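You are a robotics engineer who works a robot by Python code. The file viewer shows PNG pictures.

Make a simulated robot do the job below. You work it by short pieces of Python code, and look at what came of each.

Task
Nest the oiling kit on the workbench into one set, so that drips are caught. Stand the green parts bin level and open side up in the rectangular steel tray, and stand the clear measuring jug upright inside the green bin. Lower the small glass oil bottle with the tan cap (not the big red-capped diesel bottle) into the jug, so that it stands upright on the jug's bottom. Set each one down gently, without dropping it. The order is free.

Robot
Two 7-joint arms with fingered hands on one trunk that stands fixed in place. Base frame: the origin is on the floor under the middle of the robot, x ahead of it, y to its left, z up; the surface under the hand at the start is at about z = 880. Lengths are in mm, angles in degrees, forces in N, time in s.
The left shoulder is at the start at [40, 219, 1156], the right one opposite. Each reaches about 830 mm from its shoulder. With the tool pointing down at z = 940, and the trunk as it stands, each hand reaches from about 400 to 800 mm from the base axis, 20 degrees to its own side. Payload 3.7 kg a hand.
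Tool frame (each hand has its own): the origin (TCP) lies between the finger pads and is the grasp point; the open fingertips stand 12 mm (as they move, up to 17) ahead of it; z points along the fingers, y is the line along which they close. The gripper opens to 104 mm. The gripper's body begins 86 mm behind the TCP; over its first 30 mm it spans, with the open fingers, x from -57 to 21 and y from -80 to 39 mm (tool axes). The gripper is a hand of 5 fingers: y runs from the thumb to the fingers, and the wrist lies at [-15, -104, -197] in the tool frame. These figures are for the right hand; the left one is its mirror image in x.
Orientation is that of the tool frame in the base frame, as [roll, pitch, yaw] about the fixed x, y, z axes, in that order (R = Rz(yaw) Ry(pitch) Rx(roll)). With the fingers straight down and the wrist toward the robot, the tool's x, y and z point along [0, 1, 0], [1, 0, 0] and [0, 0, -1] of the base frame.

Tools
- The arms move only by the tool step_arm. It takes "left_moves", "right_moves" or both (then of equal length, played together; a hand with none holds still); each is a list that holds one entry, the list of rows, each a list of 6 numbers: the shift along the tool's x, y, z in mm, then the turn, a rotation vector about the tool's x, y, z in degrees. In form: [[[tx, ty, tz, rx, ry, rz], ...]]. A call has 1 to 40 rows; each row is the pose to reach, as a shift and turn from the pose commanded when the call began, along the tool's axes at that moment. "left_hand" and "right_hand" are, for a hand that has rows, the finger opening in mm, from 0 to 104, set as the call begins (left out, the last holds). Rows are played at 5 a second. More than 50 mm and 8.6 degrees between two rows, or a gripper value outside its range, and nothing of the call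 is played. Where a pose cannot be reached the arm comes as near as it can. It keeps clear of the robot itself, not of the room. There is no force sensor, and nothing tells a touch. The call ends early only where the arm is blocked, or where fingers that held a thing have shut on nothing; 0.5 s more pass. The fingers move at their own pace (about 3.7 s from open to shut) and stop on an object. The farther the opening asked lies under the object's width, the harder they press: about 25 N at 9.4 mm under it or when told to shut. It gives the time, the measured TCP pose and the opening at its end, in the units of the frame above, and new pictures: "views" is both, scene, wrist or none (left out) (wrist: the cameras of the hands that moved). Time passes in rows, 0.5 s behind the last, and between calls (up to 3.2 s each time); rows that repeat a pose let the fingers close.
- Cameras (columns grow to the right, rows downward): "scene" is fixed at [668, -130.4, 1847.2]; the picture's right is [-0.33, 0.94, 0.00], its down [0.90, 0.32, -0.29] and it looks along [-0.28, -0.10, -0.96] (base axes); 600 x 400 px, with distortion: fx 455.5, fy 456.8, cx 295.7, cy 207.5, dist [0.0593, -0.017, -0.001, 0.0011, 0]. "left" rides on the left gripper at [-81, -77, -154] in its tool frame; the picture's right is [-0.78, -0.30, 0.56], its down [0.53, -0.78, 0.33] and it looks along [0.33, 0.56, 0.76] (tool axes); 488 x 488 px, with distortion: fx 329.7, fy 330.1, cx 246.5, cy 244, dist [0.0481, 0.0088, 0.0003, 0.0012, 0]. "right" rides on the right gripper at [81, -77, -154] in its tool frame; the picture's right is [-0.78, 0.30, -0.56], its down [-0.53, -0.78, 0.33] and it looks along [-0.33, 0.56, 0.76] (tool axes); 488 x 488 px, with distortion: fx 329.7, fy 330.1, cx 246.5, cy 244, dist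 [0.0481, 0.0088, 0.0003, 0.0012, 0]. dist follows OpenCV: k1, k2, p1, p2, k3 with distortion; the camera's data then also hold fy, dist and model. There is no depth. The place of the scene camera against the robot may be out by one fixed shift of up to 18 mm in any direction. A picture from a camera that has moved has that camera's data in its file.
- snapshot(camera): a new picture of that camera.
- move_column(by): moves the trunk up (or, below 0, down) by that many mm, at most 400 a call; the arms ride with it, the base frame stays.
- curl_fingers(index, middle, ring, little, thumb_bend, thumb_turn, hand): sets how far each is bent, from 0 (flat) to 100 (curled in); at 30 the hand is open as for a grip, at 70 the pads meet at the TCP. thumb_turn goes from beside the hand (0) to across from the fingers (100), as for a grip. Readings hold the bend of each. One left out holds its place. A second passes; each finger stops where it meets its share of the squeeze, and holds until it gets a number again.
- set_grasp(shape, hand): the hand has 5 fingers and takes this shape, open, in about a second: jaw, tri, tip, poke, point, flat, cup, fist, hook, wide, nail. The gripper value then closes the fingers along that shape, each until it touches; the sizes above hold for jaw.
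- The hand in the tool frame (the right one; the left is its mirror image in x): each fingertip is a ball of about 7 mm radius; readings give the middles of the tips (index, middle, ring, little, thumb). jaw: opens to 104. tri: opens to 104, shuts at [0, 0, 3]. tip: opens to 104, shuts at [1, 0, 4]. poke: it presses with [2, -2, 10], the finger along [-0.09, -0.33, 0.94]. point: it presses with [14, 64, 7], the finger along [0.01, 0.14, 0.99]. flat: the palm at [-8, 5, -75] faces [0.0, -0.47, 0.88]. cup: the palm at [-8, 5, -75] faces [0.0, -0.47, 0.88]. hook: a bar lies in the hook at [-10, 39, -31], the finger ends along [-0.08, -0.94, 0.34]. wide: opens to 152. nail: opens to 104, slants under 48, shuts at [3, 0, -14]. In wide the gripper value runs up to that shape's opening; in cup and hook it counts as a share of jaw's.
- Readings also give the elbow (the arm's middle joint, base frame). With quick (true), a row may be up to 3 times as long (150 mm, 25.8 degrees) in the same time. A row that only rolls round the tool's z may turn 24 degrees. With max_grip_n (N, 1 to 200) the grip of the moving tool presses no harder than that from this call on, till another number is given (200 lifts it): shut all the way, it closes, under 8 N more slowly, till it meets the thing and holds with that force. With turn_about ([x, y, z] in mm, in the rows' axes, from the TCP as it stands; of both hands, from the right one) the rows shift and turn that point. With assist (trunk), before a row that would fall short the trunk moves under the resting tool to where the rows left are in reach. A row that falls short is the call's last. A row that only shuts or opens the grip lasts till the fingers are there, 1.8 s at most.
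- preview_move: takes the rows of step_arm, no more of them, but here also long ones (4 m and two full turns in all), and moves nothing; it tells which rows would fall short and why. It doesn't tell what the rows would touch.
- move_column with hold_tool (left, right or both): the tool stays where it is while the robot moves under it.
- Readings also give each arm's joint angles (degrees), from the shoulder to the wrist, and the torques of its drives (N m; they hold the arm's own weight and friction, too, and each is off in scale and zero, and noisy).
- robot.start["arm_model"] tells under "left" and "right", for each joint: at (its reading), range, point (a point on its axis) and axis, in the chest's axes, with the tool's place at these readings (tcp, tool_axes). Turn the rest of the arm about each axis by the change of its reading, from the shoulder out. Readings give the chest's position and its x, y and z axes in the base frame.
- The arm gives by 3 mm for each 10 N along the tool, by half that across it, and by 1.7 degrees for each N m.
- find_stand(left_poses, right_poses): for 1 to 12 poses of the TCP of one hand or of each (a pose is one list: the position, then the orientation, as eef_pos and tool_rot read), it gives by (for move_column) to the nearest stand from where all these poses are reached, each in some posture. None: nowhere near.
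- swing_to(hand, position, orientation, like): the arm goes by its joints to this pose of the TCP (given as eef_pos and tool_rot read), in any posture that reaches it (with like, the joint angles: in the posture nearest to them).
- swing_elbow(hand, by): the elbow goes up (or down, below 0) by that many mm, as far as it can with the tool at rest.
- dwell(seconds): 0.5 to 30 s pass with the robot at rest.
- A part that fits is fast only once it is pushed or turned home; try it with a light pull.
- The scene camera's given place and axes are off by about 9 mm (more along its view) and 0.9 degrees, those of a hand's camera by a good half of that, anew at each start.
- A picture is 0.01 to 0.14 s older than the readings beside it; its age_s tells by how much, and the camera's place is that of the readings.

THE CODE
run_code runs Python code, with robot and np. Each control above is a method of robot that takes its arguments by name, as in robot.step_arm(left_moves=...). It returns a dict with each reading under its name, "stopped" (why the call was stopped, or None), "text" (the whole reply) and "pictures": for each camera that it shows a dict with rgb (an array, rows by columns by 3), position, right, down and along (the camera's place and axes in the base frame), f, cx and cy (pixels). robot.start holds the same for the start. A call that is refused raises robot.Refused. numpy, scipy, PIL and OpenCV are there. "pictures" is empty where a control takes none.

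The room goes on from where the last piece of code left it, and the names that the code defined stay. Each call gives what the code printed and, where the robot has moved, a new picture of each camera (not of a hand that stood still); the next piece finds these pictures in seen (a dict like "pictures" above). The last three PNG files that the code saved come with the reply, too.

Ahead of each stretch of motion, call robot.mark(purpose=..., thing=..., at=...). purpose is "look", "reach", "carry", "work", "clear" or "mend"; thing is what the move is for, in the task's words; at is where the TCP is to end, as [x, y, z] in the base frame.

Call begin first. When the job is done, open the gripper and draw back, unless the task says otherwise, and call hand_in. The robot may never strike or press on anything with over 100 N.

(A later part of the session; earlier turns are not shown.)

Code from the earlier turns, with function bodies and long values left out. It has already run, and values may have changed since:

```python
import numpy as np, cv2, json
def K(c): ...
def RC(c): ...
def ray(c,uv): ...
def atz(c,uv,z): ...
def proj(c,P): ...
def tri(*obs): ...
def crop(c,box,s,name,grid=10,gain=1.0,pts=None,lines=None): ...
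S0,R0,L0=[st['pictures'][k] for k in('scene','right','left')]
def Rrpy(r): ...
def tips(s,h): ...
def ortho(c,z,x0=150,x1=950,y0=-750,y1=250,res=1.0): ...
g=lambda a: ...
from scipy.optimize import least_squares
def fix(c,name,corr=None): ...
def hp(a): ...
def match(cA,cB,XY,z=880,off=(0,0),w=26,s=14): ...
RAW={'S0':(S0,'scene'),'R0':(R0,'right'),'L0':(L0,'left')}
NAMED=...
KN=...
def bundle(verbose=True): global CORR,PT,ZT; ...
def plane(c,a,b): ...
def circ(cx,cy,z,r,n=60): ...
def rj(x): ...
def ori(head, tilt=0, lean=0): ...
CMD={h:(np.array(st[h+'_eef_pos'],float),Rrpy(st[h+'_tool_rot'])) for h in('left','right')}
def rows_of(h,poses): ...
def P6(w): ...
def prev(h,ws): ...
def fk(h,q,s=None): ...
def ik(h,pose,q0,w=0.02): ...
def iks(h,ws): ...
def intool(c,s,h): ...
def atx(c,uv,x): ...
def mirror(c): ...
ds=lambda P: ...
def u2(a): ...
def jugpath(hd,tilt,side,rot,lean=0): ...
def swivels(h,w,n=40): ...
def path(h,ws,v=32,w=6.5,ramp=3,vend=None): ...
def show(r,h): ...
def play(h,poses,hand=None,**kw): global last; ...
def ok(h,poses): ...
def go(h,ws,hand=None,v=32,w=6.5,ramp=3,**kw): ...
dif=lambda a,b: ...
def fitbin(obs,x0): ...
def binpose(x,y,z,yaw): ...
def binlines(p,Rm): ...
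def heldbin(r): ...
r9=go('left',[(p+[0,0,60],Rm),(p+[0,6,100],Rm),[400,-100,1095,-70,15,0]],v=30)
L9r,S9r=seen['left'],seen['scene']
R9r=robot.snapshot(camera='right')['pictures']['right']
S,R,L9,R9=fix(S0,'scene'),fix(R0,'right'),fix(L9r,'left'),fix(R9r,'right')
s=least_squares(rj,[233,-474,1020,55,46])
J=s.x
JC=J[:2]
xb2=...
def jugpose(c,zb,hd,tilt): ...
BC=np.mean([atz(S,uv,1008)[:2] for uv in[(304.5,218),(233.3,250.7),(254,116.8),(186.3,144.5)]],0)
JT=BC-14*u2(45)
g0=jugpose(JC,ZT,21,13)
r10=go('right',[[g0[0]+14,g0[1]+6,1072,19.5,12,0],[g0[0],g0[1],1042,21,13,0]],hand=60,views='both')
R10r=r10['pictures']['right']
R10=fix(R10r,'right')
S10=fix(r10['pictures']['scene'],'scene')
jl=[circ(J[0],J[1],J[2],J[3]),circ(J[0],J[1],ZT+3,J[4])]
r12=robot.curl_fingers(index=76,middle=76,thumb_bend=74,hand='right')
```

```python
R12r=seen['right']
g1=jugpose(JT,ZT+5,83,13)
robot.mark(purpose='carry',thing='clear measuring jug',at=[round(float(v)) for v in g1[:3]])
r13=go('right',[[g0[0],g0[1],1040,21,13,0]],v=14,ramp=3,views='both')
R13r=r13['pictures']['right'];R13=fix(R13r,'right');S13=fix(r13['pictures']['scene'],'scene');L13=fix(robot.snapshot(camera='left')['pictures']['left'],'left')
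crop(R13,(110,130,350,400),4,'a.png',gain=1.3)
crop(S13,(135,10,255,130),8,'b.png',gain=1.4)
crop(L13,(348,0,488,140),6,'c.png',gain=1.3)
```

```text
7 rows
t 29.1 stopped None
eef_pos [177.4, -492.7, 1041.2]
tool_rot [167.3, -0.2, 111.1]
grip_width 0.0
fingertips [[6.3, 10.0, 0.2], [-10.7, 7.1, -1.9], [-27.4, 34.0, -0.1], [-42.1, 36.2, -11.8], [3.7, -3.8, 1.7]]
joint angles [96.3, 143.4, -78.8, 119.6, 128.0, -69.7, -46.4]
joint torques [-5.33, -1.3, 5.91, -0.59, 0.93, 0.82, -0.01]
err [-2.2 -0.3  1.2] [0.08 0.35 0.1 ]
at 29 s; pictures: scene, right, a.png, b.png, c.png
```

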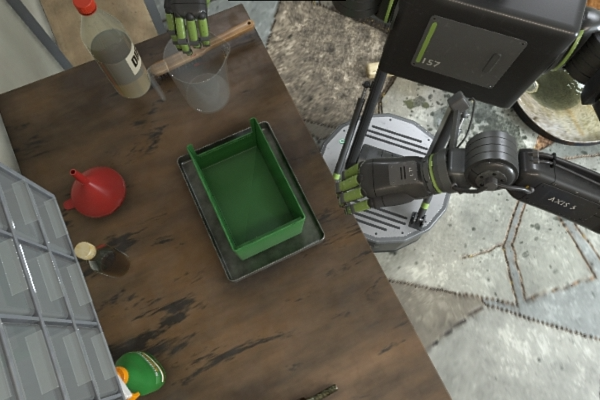

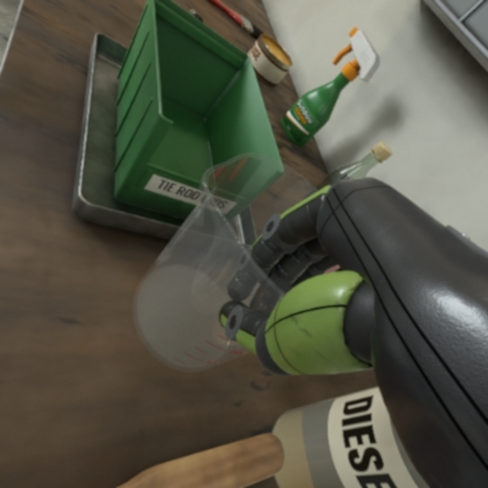

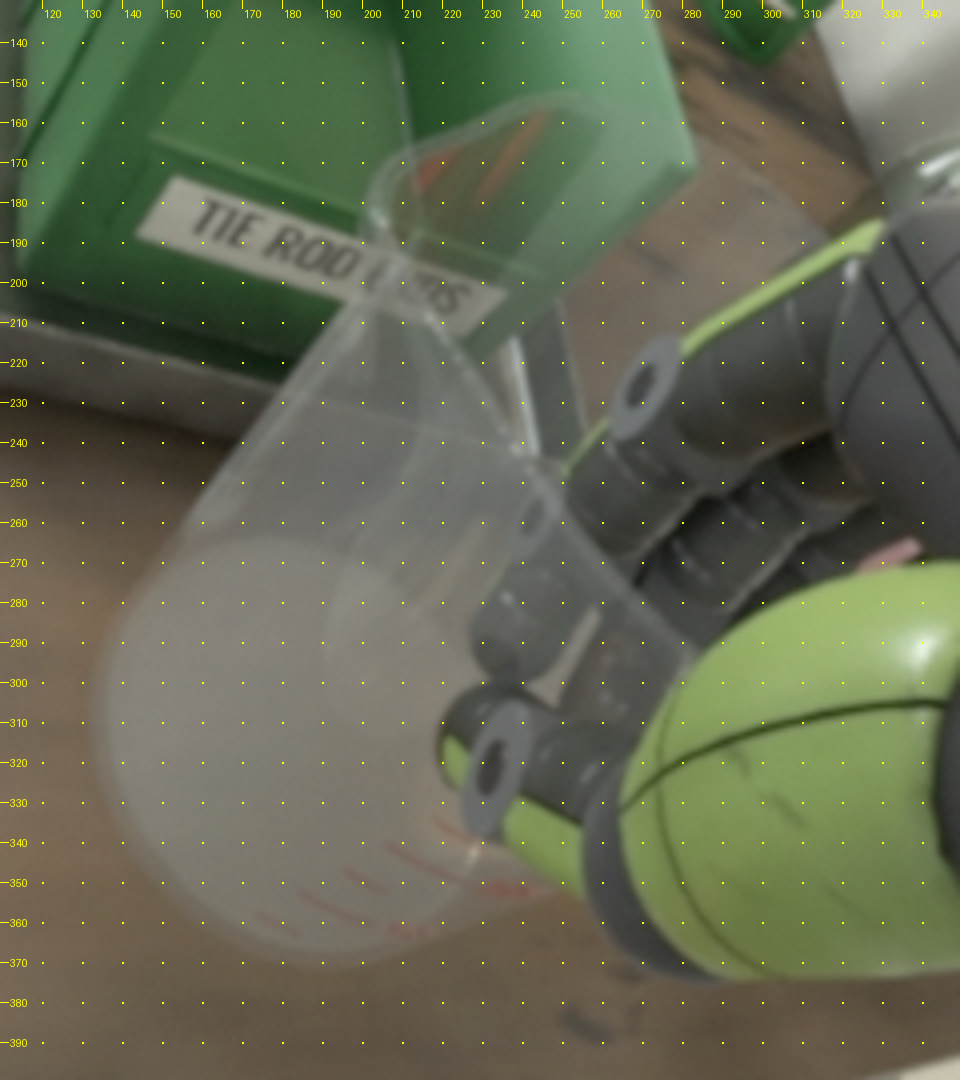

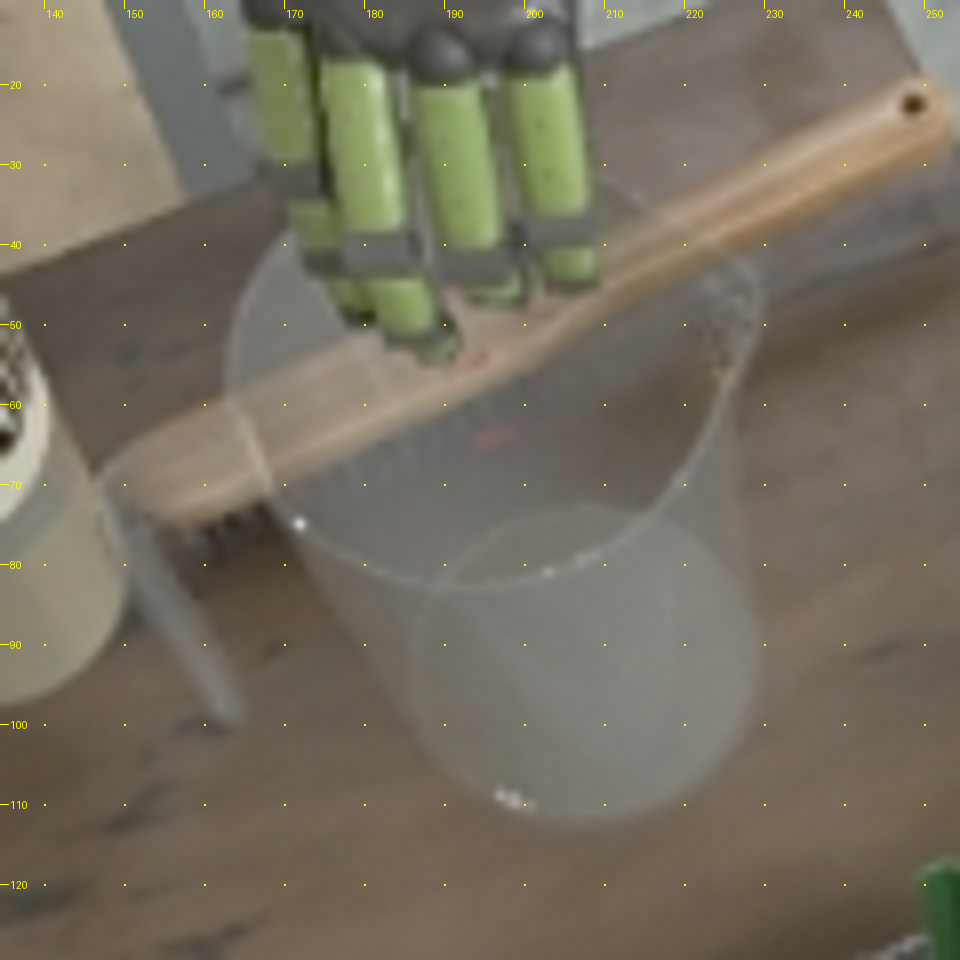

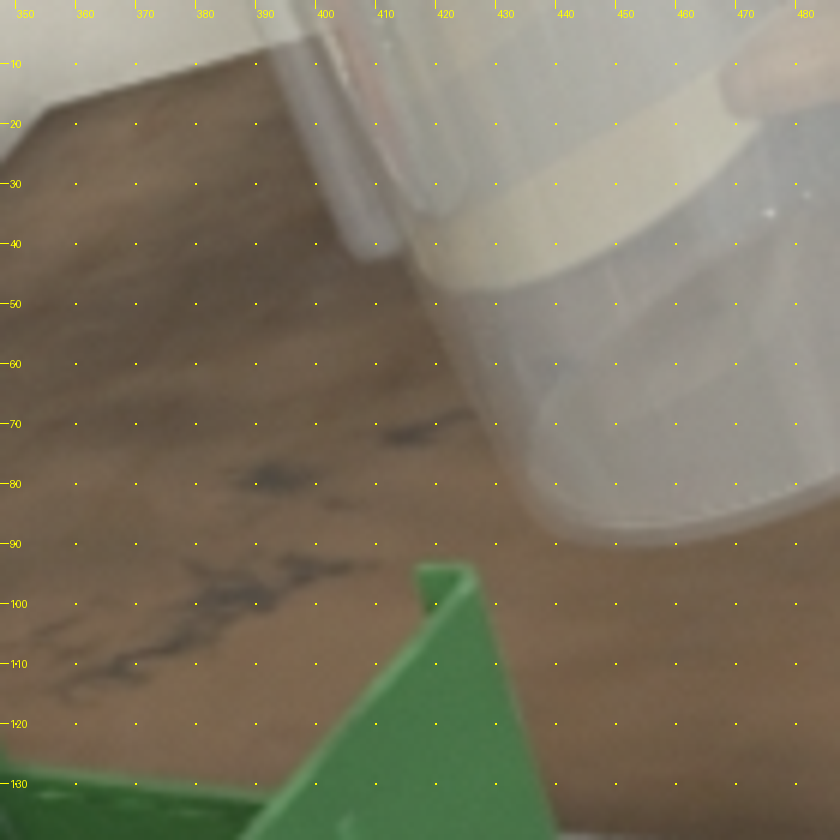

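```python
JH=145.3
def onplane(c,uv,p,n):
    d=ray(c,uv);return c['position']+d*((p-c['position'])@n)/(d@n)
def fitjug(rims,bases,spouts,x0):
    def r(x):
        Rm=Rrpy(x[3:]);n=Rm[:,2];o=[]
        for lst,h,rad in((rims,JH,59.4),(bases,3,48.8)):
            p=x[:3]+h*n
            o+=[np.linalg.norm(onplane(c,uv,p,n)-p)-rad for c,uvs in lst for uv in uvs]
        for c,uv in spouts: o+=list((proj(c,x[:3]+Rm@[-71,0,JH])[0]-uv)*.5)
        return np.array(o)
    s=least_squares(r,x0,loss='soft_l1');print(s.x.round(1),np.abs(s.fun).max().round(1),'axis',Rrpy(s.x[3:])[:,2].round(3));return s.x
xj=fitjug([(S13,[(169,39),(163.3,52),(165,63),(172,75),(183,81),(195,82.5),(208,79),(219,70),(210,32.5)]),(R13,[(250,154),(270,158),(290,169),(310,184),(239,242),(260,269),(281,294)])],
 [(S13,[(207,72.7),(222,78),(229.5,93),(222,107.5),(207,113),(192,107.5),(186,92)]),(R13,[(133,305),(141,336),(165,363),(190,371),(175,264),(150,272)]),(L13,[(437,76),(443,86),(455,88),(475,84)])],
 [(S13,(229.3,44.5)),(R13,(202.5,181))],[233,-480,925,0,0,-50])
pt,Rt_=np.array(r13['right_eef_pos']),Rrpy(r13['right_tool_rot'])
Rj=Rrpy(xj[3:]);tj=Rj.T@(pt-xj[:3]);Rtj=Rj.T@Rt_;print(tj)
def jp(x,y,z,yaw):
    Rm=Rrpy([0,0,yaw]);return (np.array([x,y,z])+Rm@tj,Rm@Rtj)
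def heldjug(r):
    Rm=Rrpy(r['right_tool_rot'])@Rtj.T;return np.array(r['right_eef_pos'])-Rm@tj,Rm
def juglines(p,Rm):
    return [p+a@Rm.T for a in(circ(0,0,JH,59.4),circ(0,0,3,48.8),np.array([[-71,0,JH],[-59,0,JH]]),np.array([[59,0,135],[92,0,135],[92,0,45]]))]
WJ=[jp(xj[0]+3,xj[1]+3,1000,xj[5]+2),jp(270,-450,1036,xj[5]+14),jp(385,-350,1040,10),jp(*JT,1020,20)]
ps=path('right',WJ,v=24,w=5.5);print(len(ps))
print(robot.preview_move(right_moves=[rows_of('right',ps+[jp(*JT,882,20)])])['text'])
# lowest clearance of the jug over the bin's rim on the way
for p,Rm in ps:
    Rq=Rm@Rtj.T;q=p-Rq@tj;print(q.round(),ds(q)[1],end=' | ')
```

```text
[ 2.331e+02 -4.824e+02  9.261e+02 -7.000e-01  9.000e-01 -5.200e+01] 2.5 axis [ 0.018 -0.005  1.   ]
[-27.87874814 -51.5947456  114.15174884]
20
every row is in reach
right fingertips at the last pose, as now bent (base frame): [[397.0, -370.0, 1000.0], [413.0, -373.0, 1001.0], [429.0, -345.0, 1005.0], [444.0, -345.0, 1018.0], [401.0, -383.0, 994.0]]
[ 236. -482.  931.] -174.0 | [ 236. -482.  944.] -174.0 | [ 236. -482.  966.] -174.0 | [ 236. -480.  990.] -173.0 | [ 240. -475. 1012.] -166.0 | [ 254. -463. 1028.] -148.0 | [ 270. -450. 1036.] -127.0 | [ 284. -437. 1037.] -108.0 | [ 298. -426. 1038.] -90.0 | [ 311. -414. 1038.] -73.0 | [ 323. -404. 1039.] -57.0 | [ 336. -393. 1039.] -40.0 | [ 348. -382. 1040.] -24.0 | [ 361. -371. 1040.] -8.0 | [ 373. -360. 1040.] 9.0 | [ 387. -348. 1040.] 27.0 | [ 399. -337. 1033.] 44.0 | [ 407. -329. 1026.] 55.0 | [ 412. -324. 1021.] 62.0 | [ 413. -323. 1020.] 64.0 |
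at 29 s; pictures: scene
```

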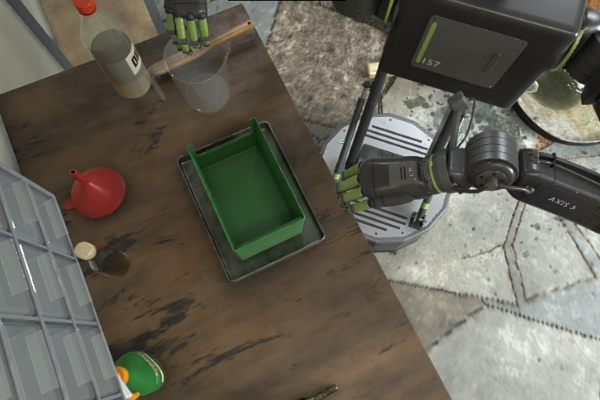

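```python
robot.mark(purpose='carry',thing='clear measuring jug',at=[round(float(v)) for v in jp(*JT,884,20)[0]])
r14=play('right',ps,views='both')
R14r=r14['pictures']['right'];R14=fix(R14r,'right');S14=fix(r14['pictures']['scene'],'scene');L14=fix(robot.snapshot(camera='left')['pictures']['left'],'left')
bl=binlines(np.array([*BC,882]),Rrpy([0,0,-135]))
ll=juglines(*heldjug(r14))+bl;print(heldjug(r14)[0])
crop(R14,(0,0,488,488),2,'a.png',grid=20,gain=1.3,lines=ll)
crop(S14,(160,90,330,280),6,'b.png',gain=1.4,lines=ll)
crop(L14,(170,0,488,330),3,'c.png',grid=20,gain=1.3,lines=ll)
```

```text
20 rows
t 34.2 stopped None
eef_pos [403.2, -379.3, 1134.7]
tool_rot [166.3, 0.6, -177.1]
grip_width 0.0
fingertips [[6.3, 10.0, 0.2], [-10.7, 7.1, -1.9], [-27.4, 34.0, -0.1], [-42.1, 36.2, -11.8], [3.7, -3.8, 1.7]]
joint angles [87.1, 69.6, -55.5, 74.1, 134.2, -109.4, -67.5]
joint torques [11.39, 1.04, 5.6, 0.94, 1.23, 0.58, 0.08]
err [-1.4  1.3  0.5] [ 0.12 -0.16 -0.2 ]
[ 412.27334935 -321.07001943 1020.69645694]
at 34 s; pictures: scene, right, a.png, b.png, c.png
```

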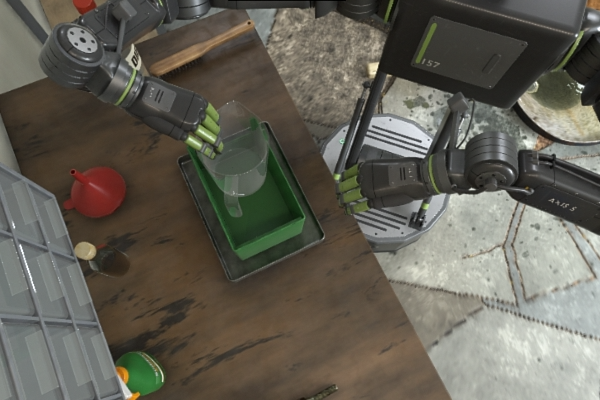

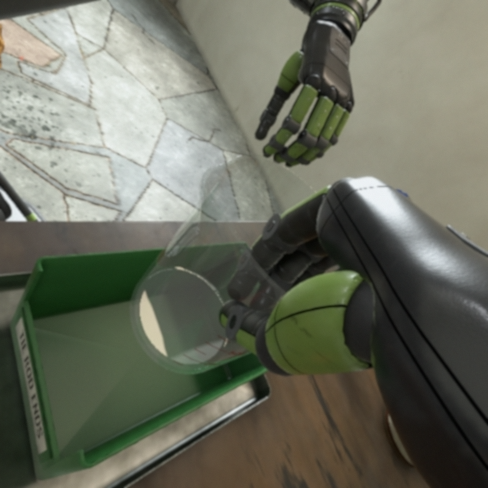

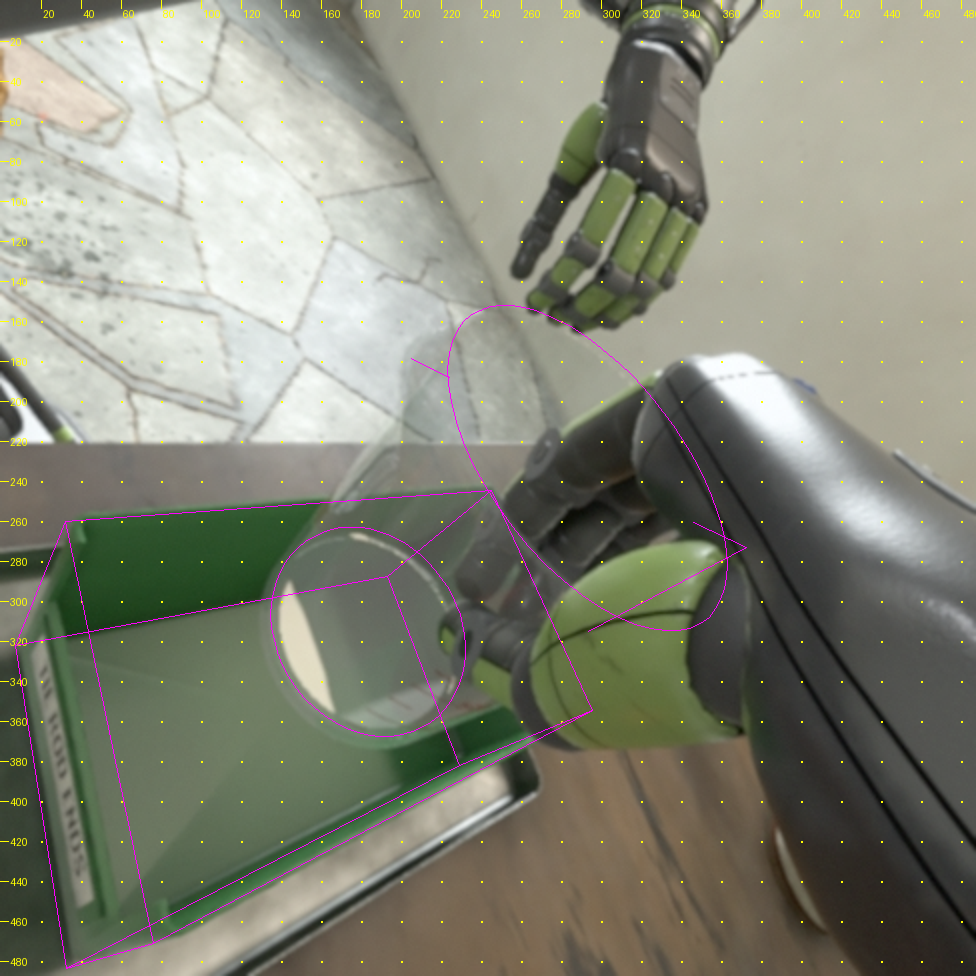

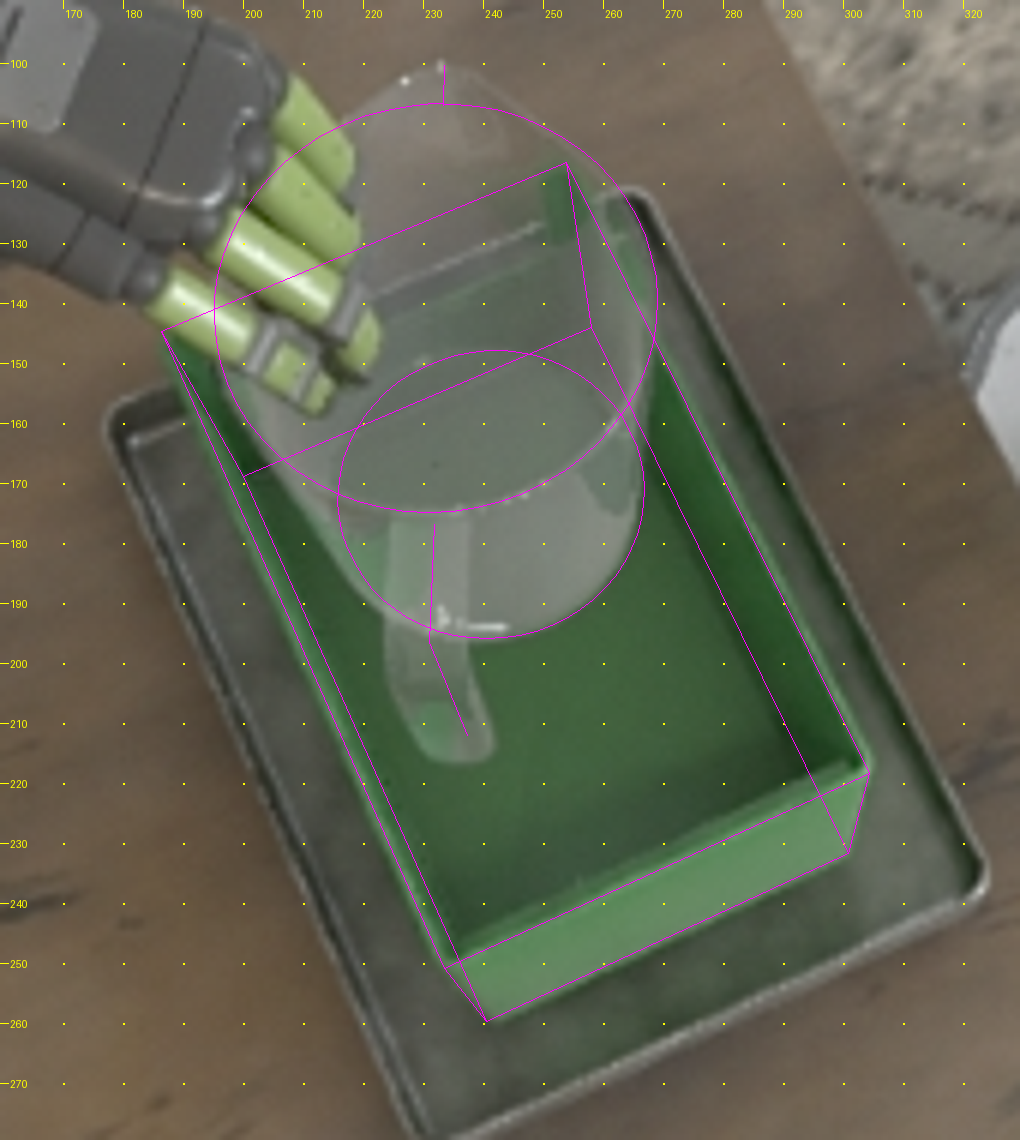

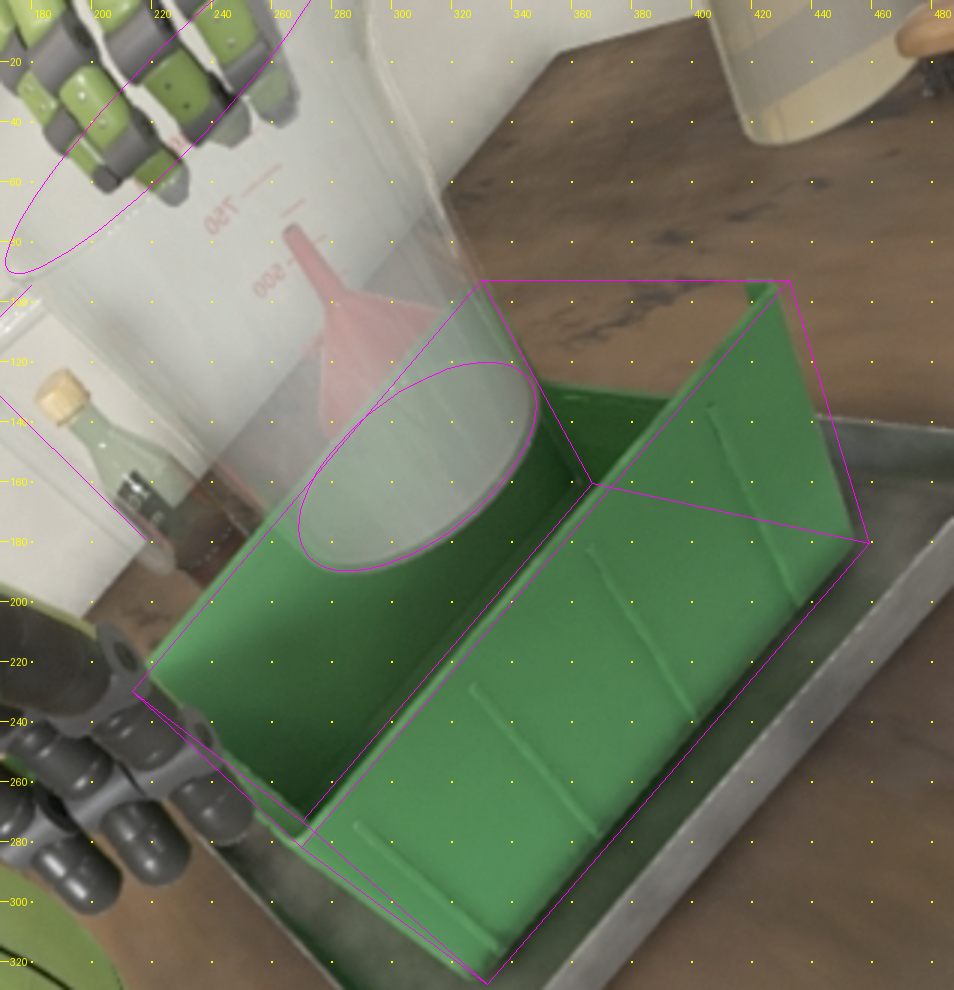

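```python
JT2=JT+[2.2,-2.2]
zs=[1015,1003,985,965,945,927,912,901,894,889,885.5,883,882]
ps=[jp(*(JT+(JT2-JT)*min(1,(i+1)/3)),z,20) for i,z in enumerate(zs)];ok('right',ps)
r15=play('right',ps,views='both')
R15r=r15['pictures']['right'];R15=fix(R15r,'right');S15=fix(r15['pictures']['scene'],'scene');L15r=robot.snapshot(camera='left')['pictures']['left'];L15=fix(L15r,'left')
ll=juglines(*heldjug(r15));print(heldjug(r15)[0])
crop(R15,(40,120,400,488),3,'a.png',grid=20,gain=1.3,lines=ll)
crop(S15,(160,90,330,280),6,'b.png',gain=1.4,lines=ll)
crop(L15,(200,0,488,300),3,'c.png',grid=20,gain=1.3,lines=ll)
```

```text
13 rows
t 37.1 stopped None
eef_pos [405.5, -382.6, 1003.0]
tool_rot [166.2, 0.7, -177.0]
grip_width 0.0
fingertips [[6.3, 10.0, 0.2], [-10.7, 7.1, -1.9], [-27.4, 34.0, -0.1], [-42.1, 36.2, -11.8], [3.7, -3.8, 1.7]]
joint angles [70.3, 75.4, -61.7, 79.7, 134.5, -95.0, -84.6]
joint torques [6.81, 4.24, 3.82, 0.65, -0.08, 0.05, -0.06]
err [-1.3  0.2  6.8] [ 0.23 -0.25 -0.1 ]
[ 414.65873729 -324.14510269  889.11845344]
at 37 s; pictures: scene, right, a.png, b.png, c.png
```

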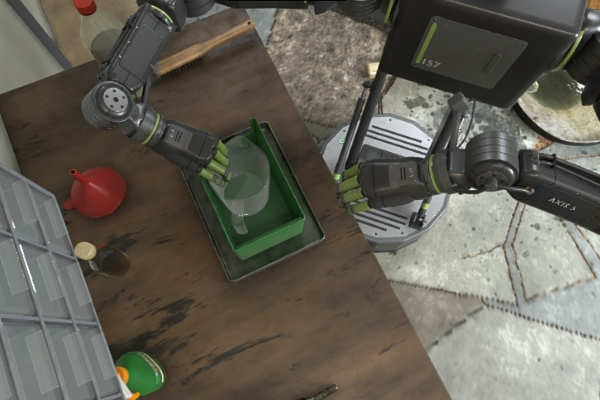

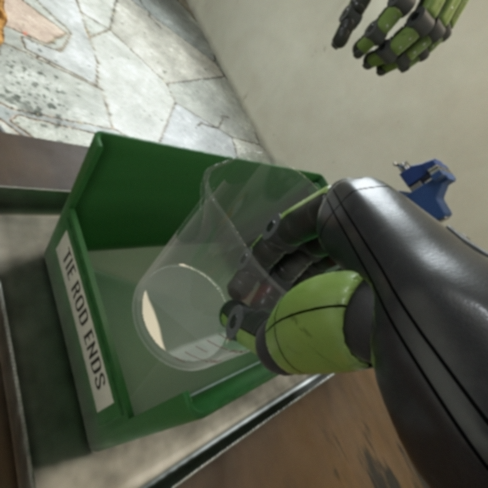

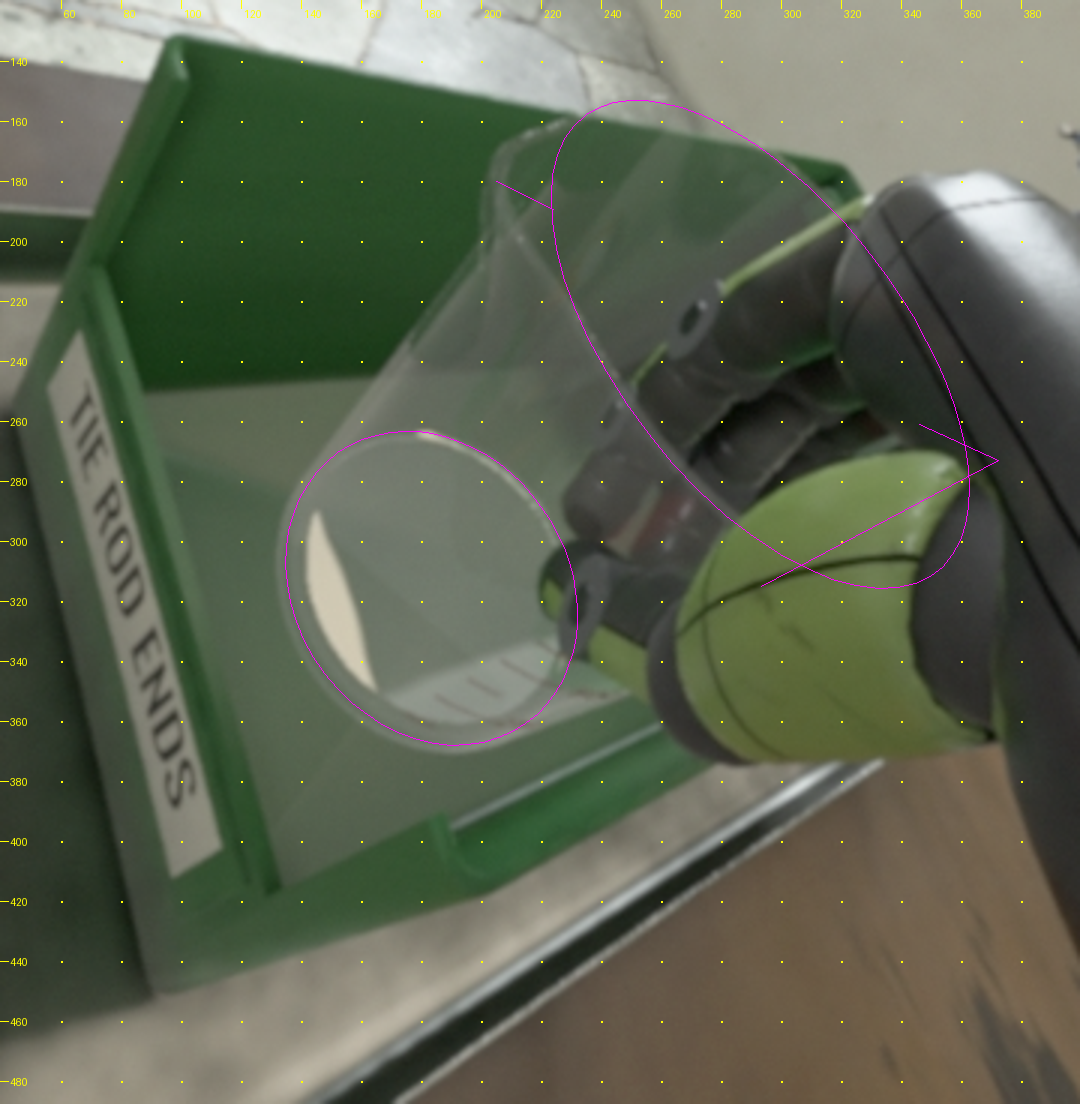

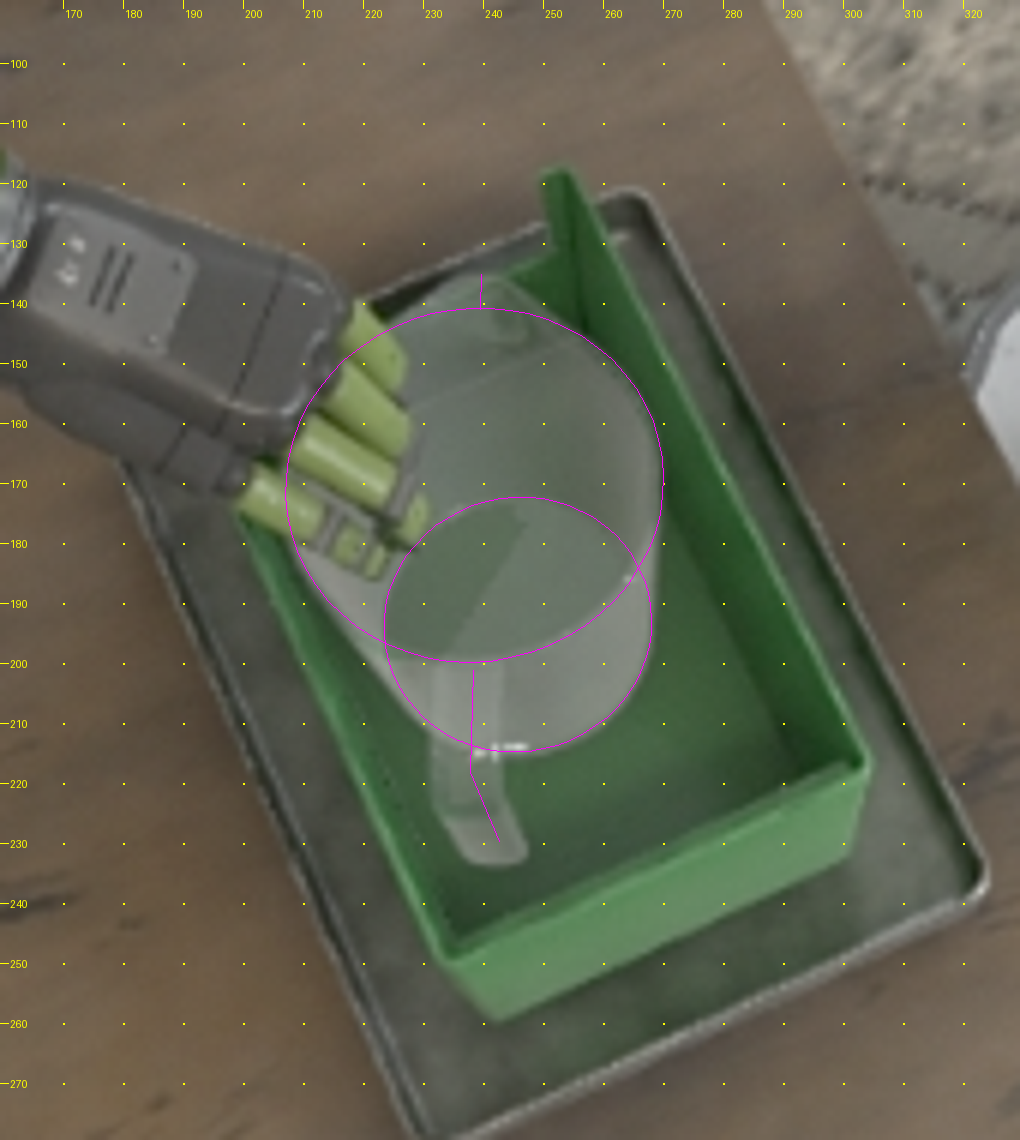

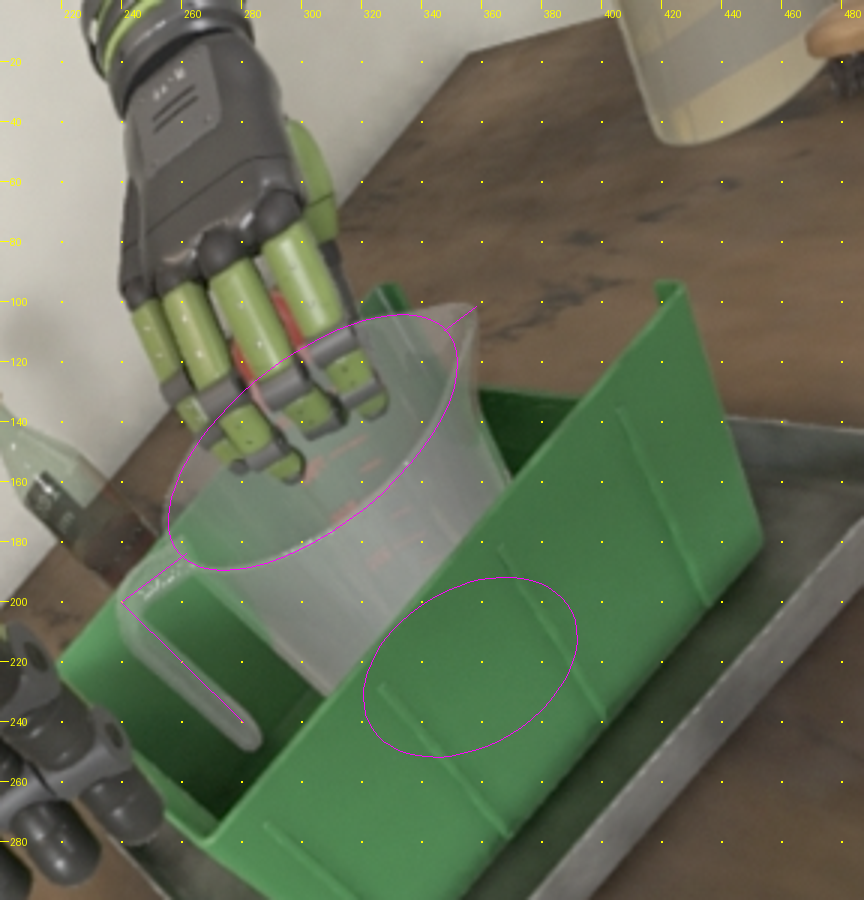

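```python
def xy(d,s): return np.array([(d+s)/2**.5,(s-d)/2**.5])
BO=PT['cap'][:2];bd,bs=(BO[0]-BO[1])/2**.5,(BO[0]+BO[1])/2**.5;print(bd,bs)
def onaxis(c,uv,P):
    n=np.r_[P-c['position'][:2],0];n/=np.linalg.norm(n);q=onplane(c,uv,np.r_[P,1000],n);return round(q[2],1),round(float(np.cross(n,q-np.r_[P,q[2]])[2]),1)
for n,uv in[('cap top l',(181.5,132)),('cap top r',(191,122.5)),('cap bot l',(189.5,142)),('cap bot r',(199.5,131.5)),('neck l',(193,141.5)),('neck r',(200,134)),('neck2 l',(199.5,149)),('neck2 r',(207,141.5)),('sh l',(208,168)),('sh r',(225,150))]: print(n,onaxis(L9,uv,BO))
p,Rm=CMD['right']
WB=[(p+[0,0,62],Rm),[440,-395,1092,66,12,0],[*xy(700,80),1090,-30,11,0],[*xy(bd-42,bs+2.5),1068,-45,11,0]]
rest=[[*xy(bd,bs+2.5),1021,-45,11,0],[*xy(690,bs),1060,-45,11,0],[*xy(660,bs),1200,-40,11,0],[414,-324,1200,-20,11,0],[414,-324,1033,-20,11,0]]
print(robot.preview_move(right_moves=[rows_of('right',[w if isinstance(w,tuple) else P6(w) for w in WB+rest])])['text'])
robot.mark(purpose='clear',thing='clear measuring jug',at=[round(float(v)) for v in p+[0,0,62]])
r16=robot.curl_fingers(index=55,middle=55,thumb_bend=58,hand='right');last=r16;show(r16,'right');print(r16['right_bend'])
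```

```text
826.859920167508 89.74262732133013
cap top l (np.float64(1052.2), 11.2)
cap top r (np.float64(1051.3), -12.8)
cap bot l (np.float64(1029.6), 13.7)
cap bot r (np.float64(1029.4), -12.8)
neck l (np.float64(1025.6), 8.5)
neck r (np.float64(1025.6), -10.4)
neck2 l (np.float64(1007.1), 9.7)
neck2 r (np.float64(1006.5), -10.2)
sh l (np.float64(968.9), 24.0)
sh r (np.float64(969.3), -24.1)
every row is in reach
right fingertips at the last pose, as now bent (base frame): [[424.0, -321.0, 1036.0], [416.0, -335.0, 1037.0], [435.0, -360.0, 1041.0], [430.0, -374.0, 1053.0], [411.0, -319.0, 1031.0]]
t 38.3 stopped None
eef_pos [405.0, -383.4, 997.4]
tool_rot [166.3, 0.5, -176.9]
grip_width 43.8
fingertips [[6.2, 26.9, 2.4], [-11.1, 27.2, 2.5], [-27.4, 34.0, -0.1], [-42.1, 36.2, -11.8], [-1.7, -30.7, 3.8]]
joint angles [69.8, 75.5, -61.9, 79.9, 134.4, -94.6, -85.0]
joint torques [10.35, 4.16, 6.01, 0.58, 1.04, 0.07, 0.01]
err [-1.8 -0.6  1.2] [ 0.12 -0.06 -0.  ]
[56.0, 55.0, 50.0, 50.0, 56.0, 100.0]
at 38 s; pictures: scene, right
```

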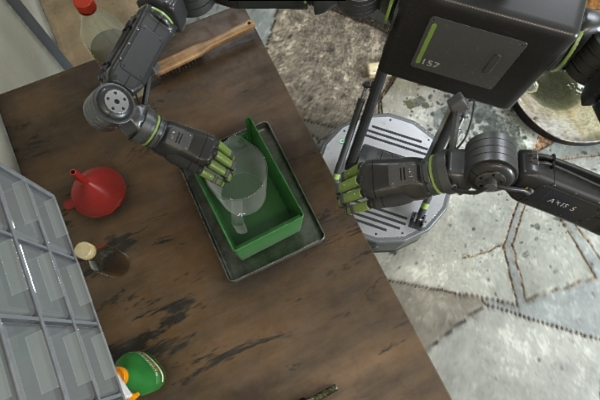

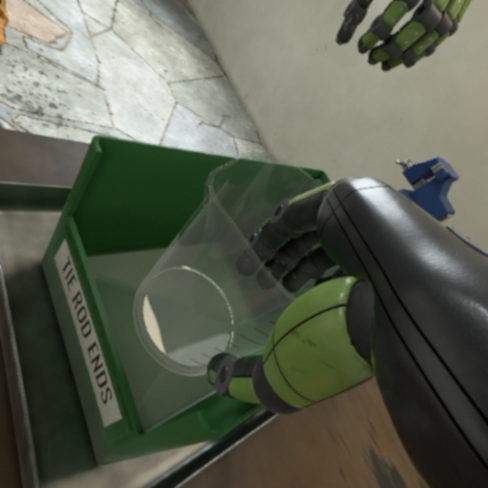

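```python
ps=path('right',[(p+[-3,6,14],Rm),(p+[-2,7,64],Rm),[440,-392,1092,66,12,0],[*xy(690,78),1090,-28,11,0],[*xy(bd-62,bs+2.5),1070,-45,11,0]],v=24,w=7)
ok('right',ps)
k=[i for i,(q,_) in enumerate(ps) if q[2]>1058][0]+1
r17=play('right',ps[:k])
robot.mark(purpose='reach',thing='small glass oil bottle',at=[650,-519,1020])
ps2=path('right',[[440,-392,1092,66,12,0],[*xy(690,78),1090,-28,11,0],[*xy(bd-62,bs+2.5),1070,-45,11,0]],v=28,w=7.5,ramp=2);ok('right',ps2)
r18=play('right',ps2,hand=84,views='both')
R18r=r18['pictures']['right'];R18=fix(R18r,'right');S18r=r18['pictures']['scene'];S18=fix(S18r,'scene');L18r=robot.snapshot(camera='left')['pictures']['left'];L18=fix(L18r,'left')
def botlines(p,Rm=np.eye(3)):
    return [p+a@Rm.T for a in(circ(0,0,171.5,12.8),circ(0,0,149.5,12.8),circ(0,0,127,9.7),circ(0,0,89,24),circ(0,0,1,24))]
ll=botlines(np.r_[BO,ZT])
crop(R18,(100,100,400,440),3,'a.png',grid=20,gain=1.3,lines=ll)
crop(S18,(40,90,340,300),4,'b.png',grid=20,gain=1.4,lines=ll)
crop(L18,(0,0,488,400),3,'c.png',grid=20,gain=1.3,lines=ll,pts=tips(r18,'right'))
```

```text
4 rows
t 39.7 stopped None
eef_pos [404.5, -375.6, 1059.9]
tool_rot [166.3, 0.7, -176.8]
grip_width 36.6
fingertips [[5.5, 25.0, 4.4], [-10.2, 27.0, 4.3], [-27.4, 34.0, -0.1], [-42.1, 36.2, -11.8], [-4.5, -23.7, 2.0]]
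joint angles [76.2, 73.9, -57.7, 79.8, 134.4, -100.5, -76.1]
joint torques [9.91, 3.01, 5.57, 0.7, 0.95, 0.31, -0.03]
err [-0.3  0.2  1. ] [ 0.13 -0.26  0.1 ]
22 rows
t 44.5 stopped None
eef_pos [603.3, -473.1, 1073.5]
tool_rot [169.2, -0.1, 45.2]
grip_width 84.8
fingertips [[6.5, 49.5, 3.7], [-10.5, 48.7, 3.8], [-26.8, 48.5, 0.1], [-41.0, 47.1, -14.2], [0.6, -49.7, 3.2]]
joint angles [87.6, 57.2, -68.8, 81.5, 42.1, -87.3, 61.8]
joint torques [14.11, 1.02, 5.71, 1.29, -1.0, 0.56, 0.07]
err [-2.8  2.5  3.5] [0.21 0.07 0.2 ]
at 44 s; pictures: scene, right, a.png, b.png, c.png
```

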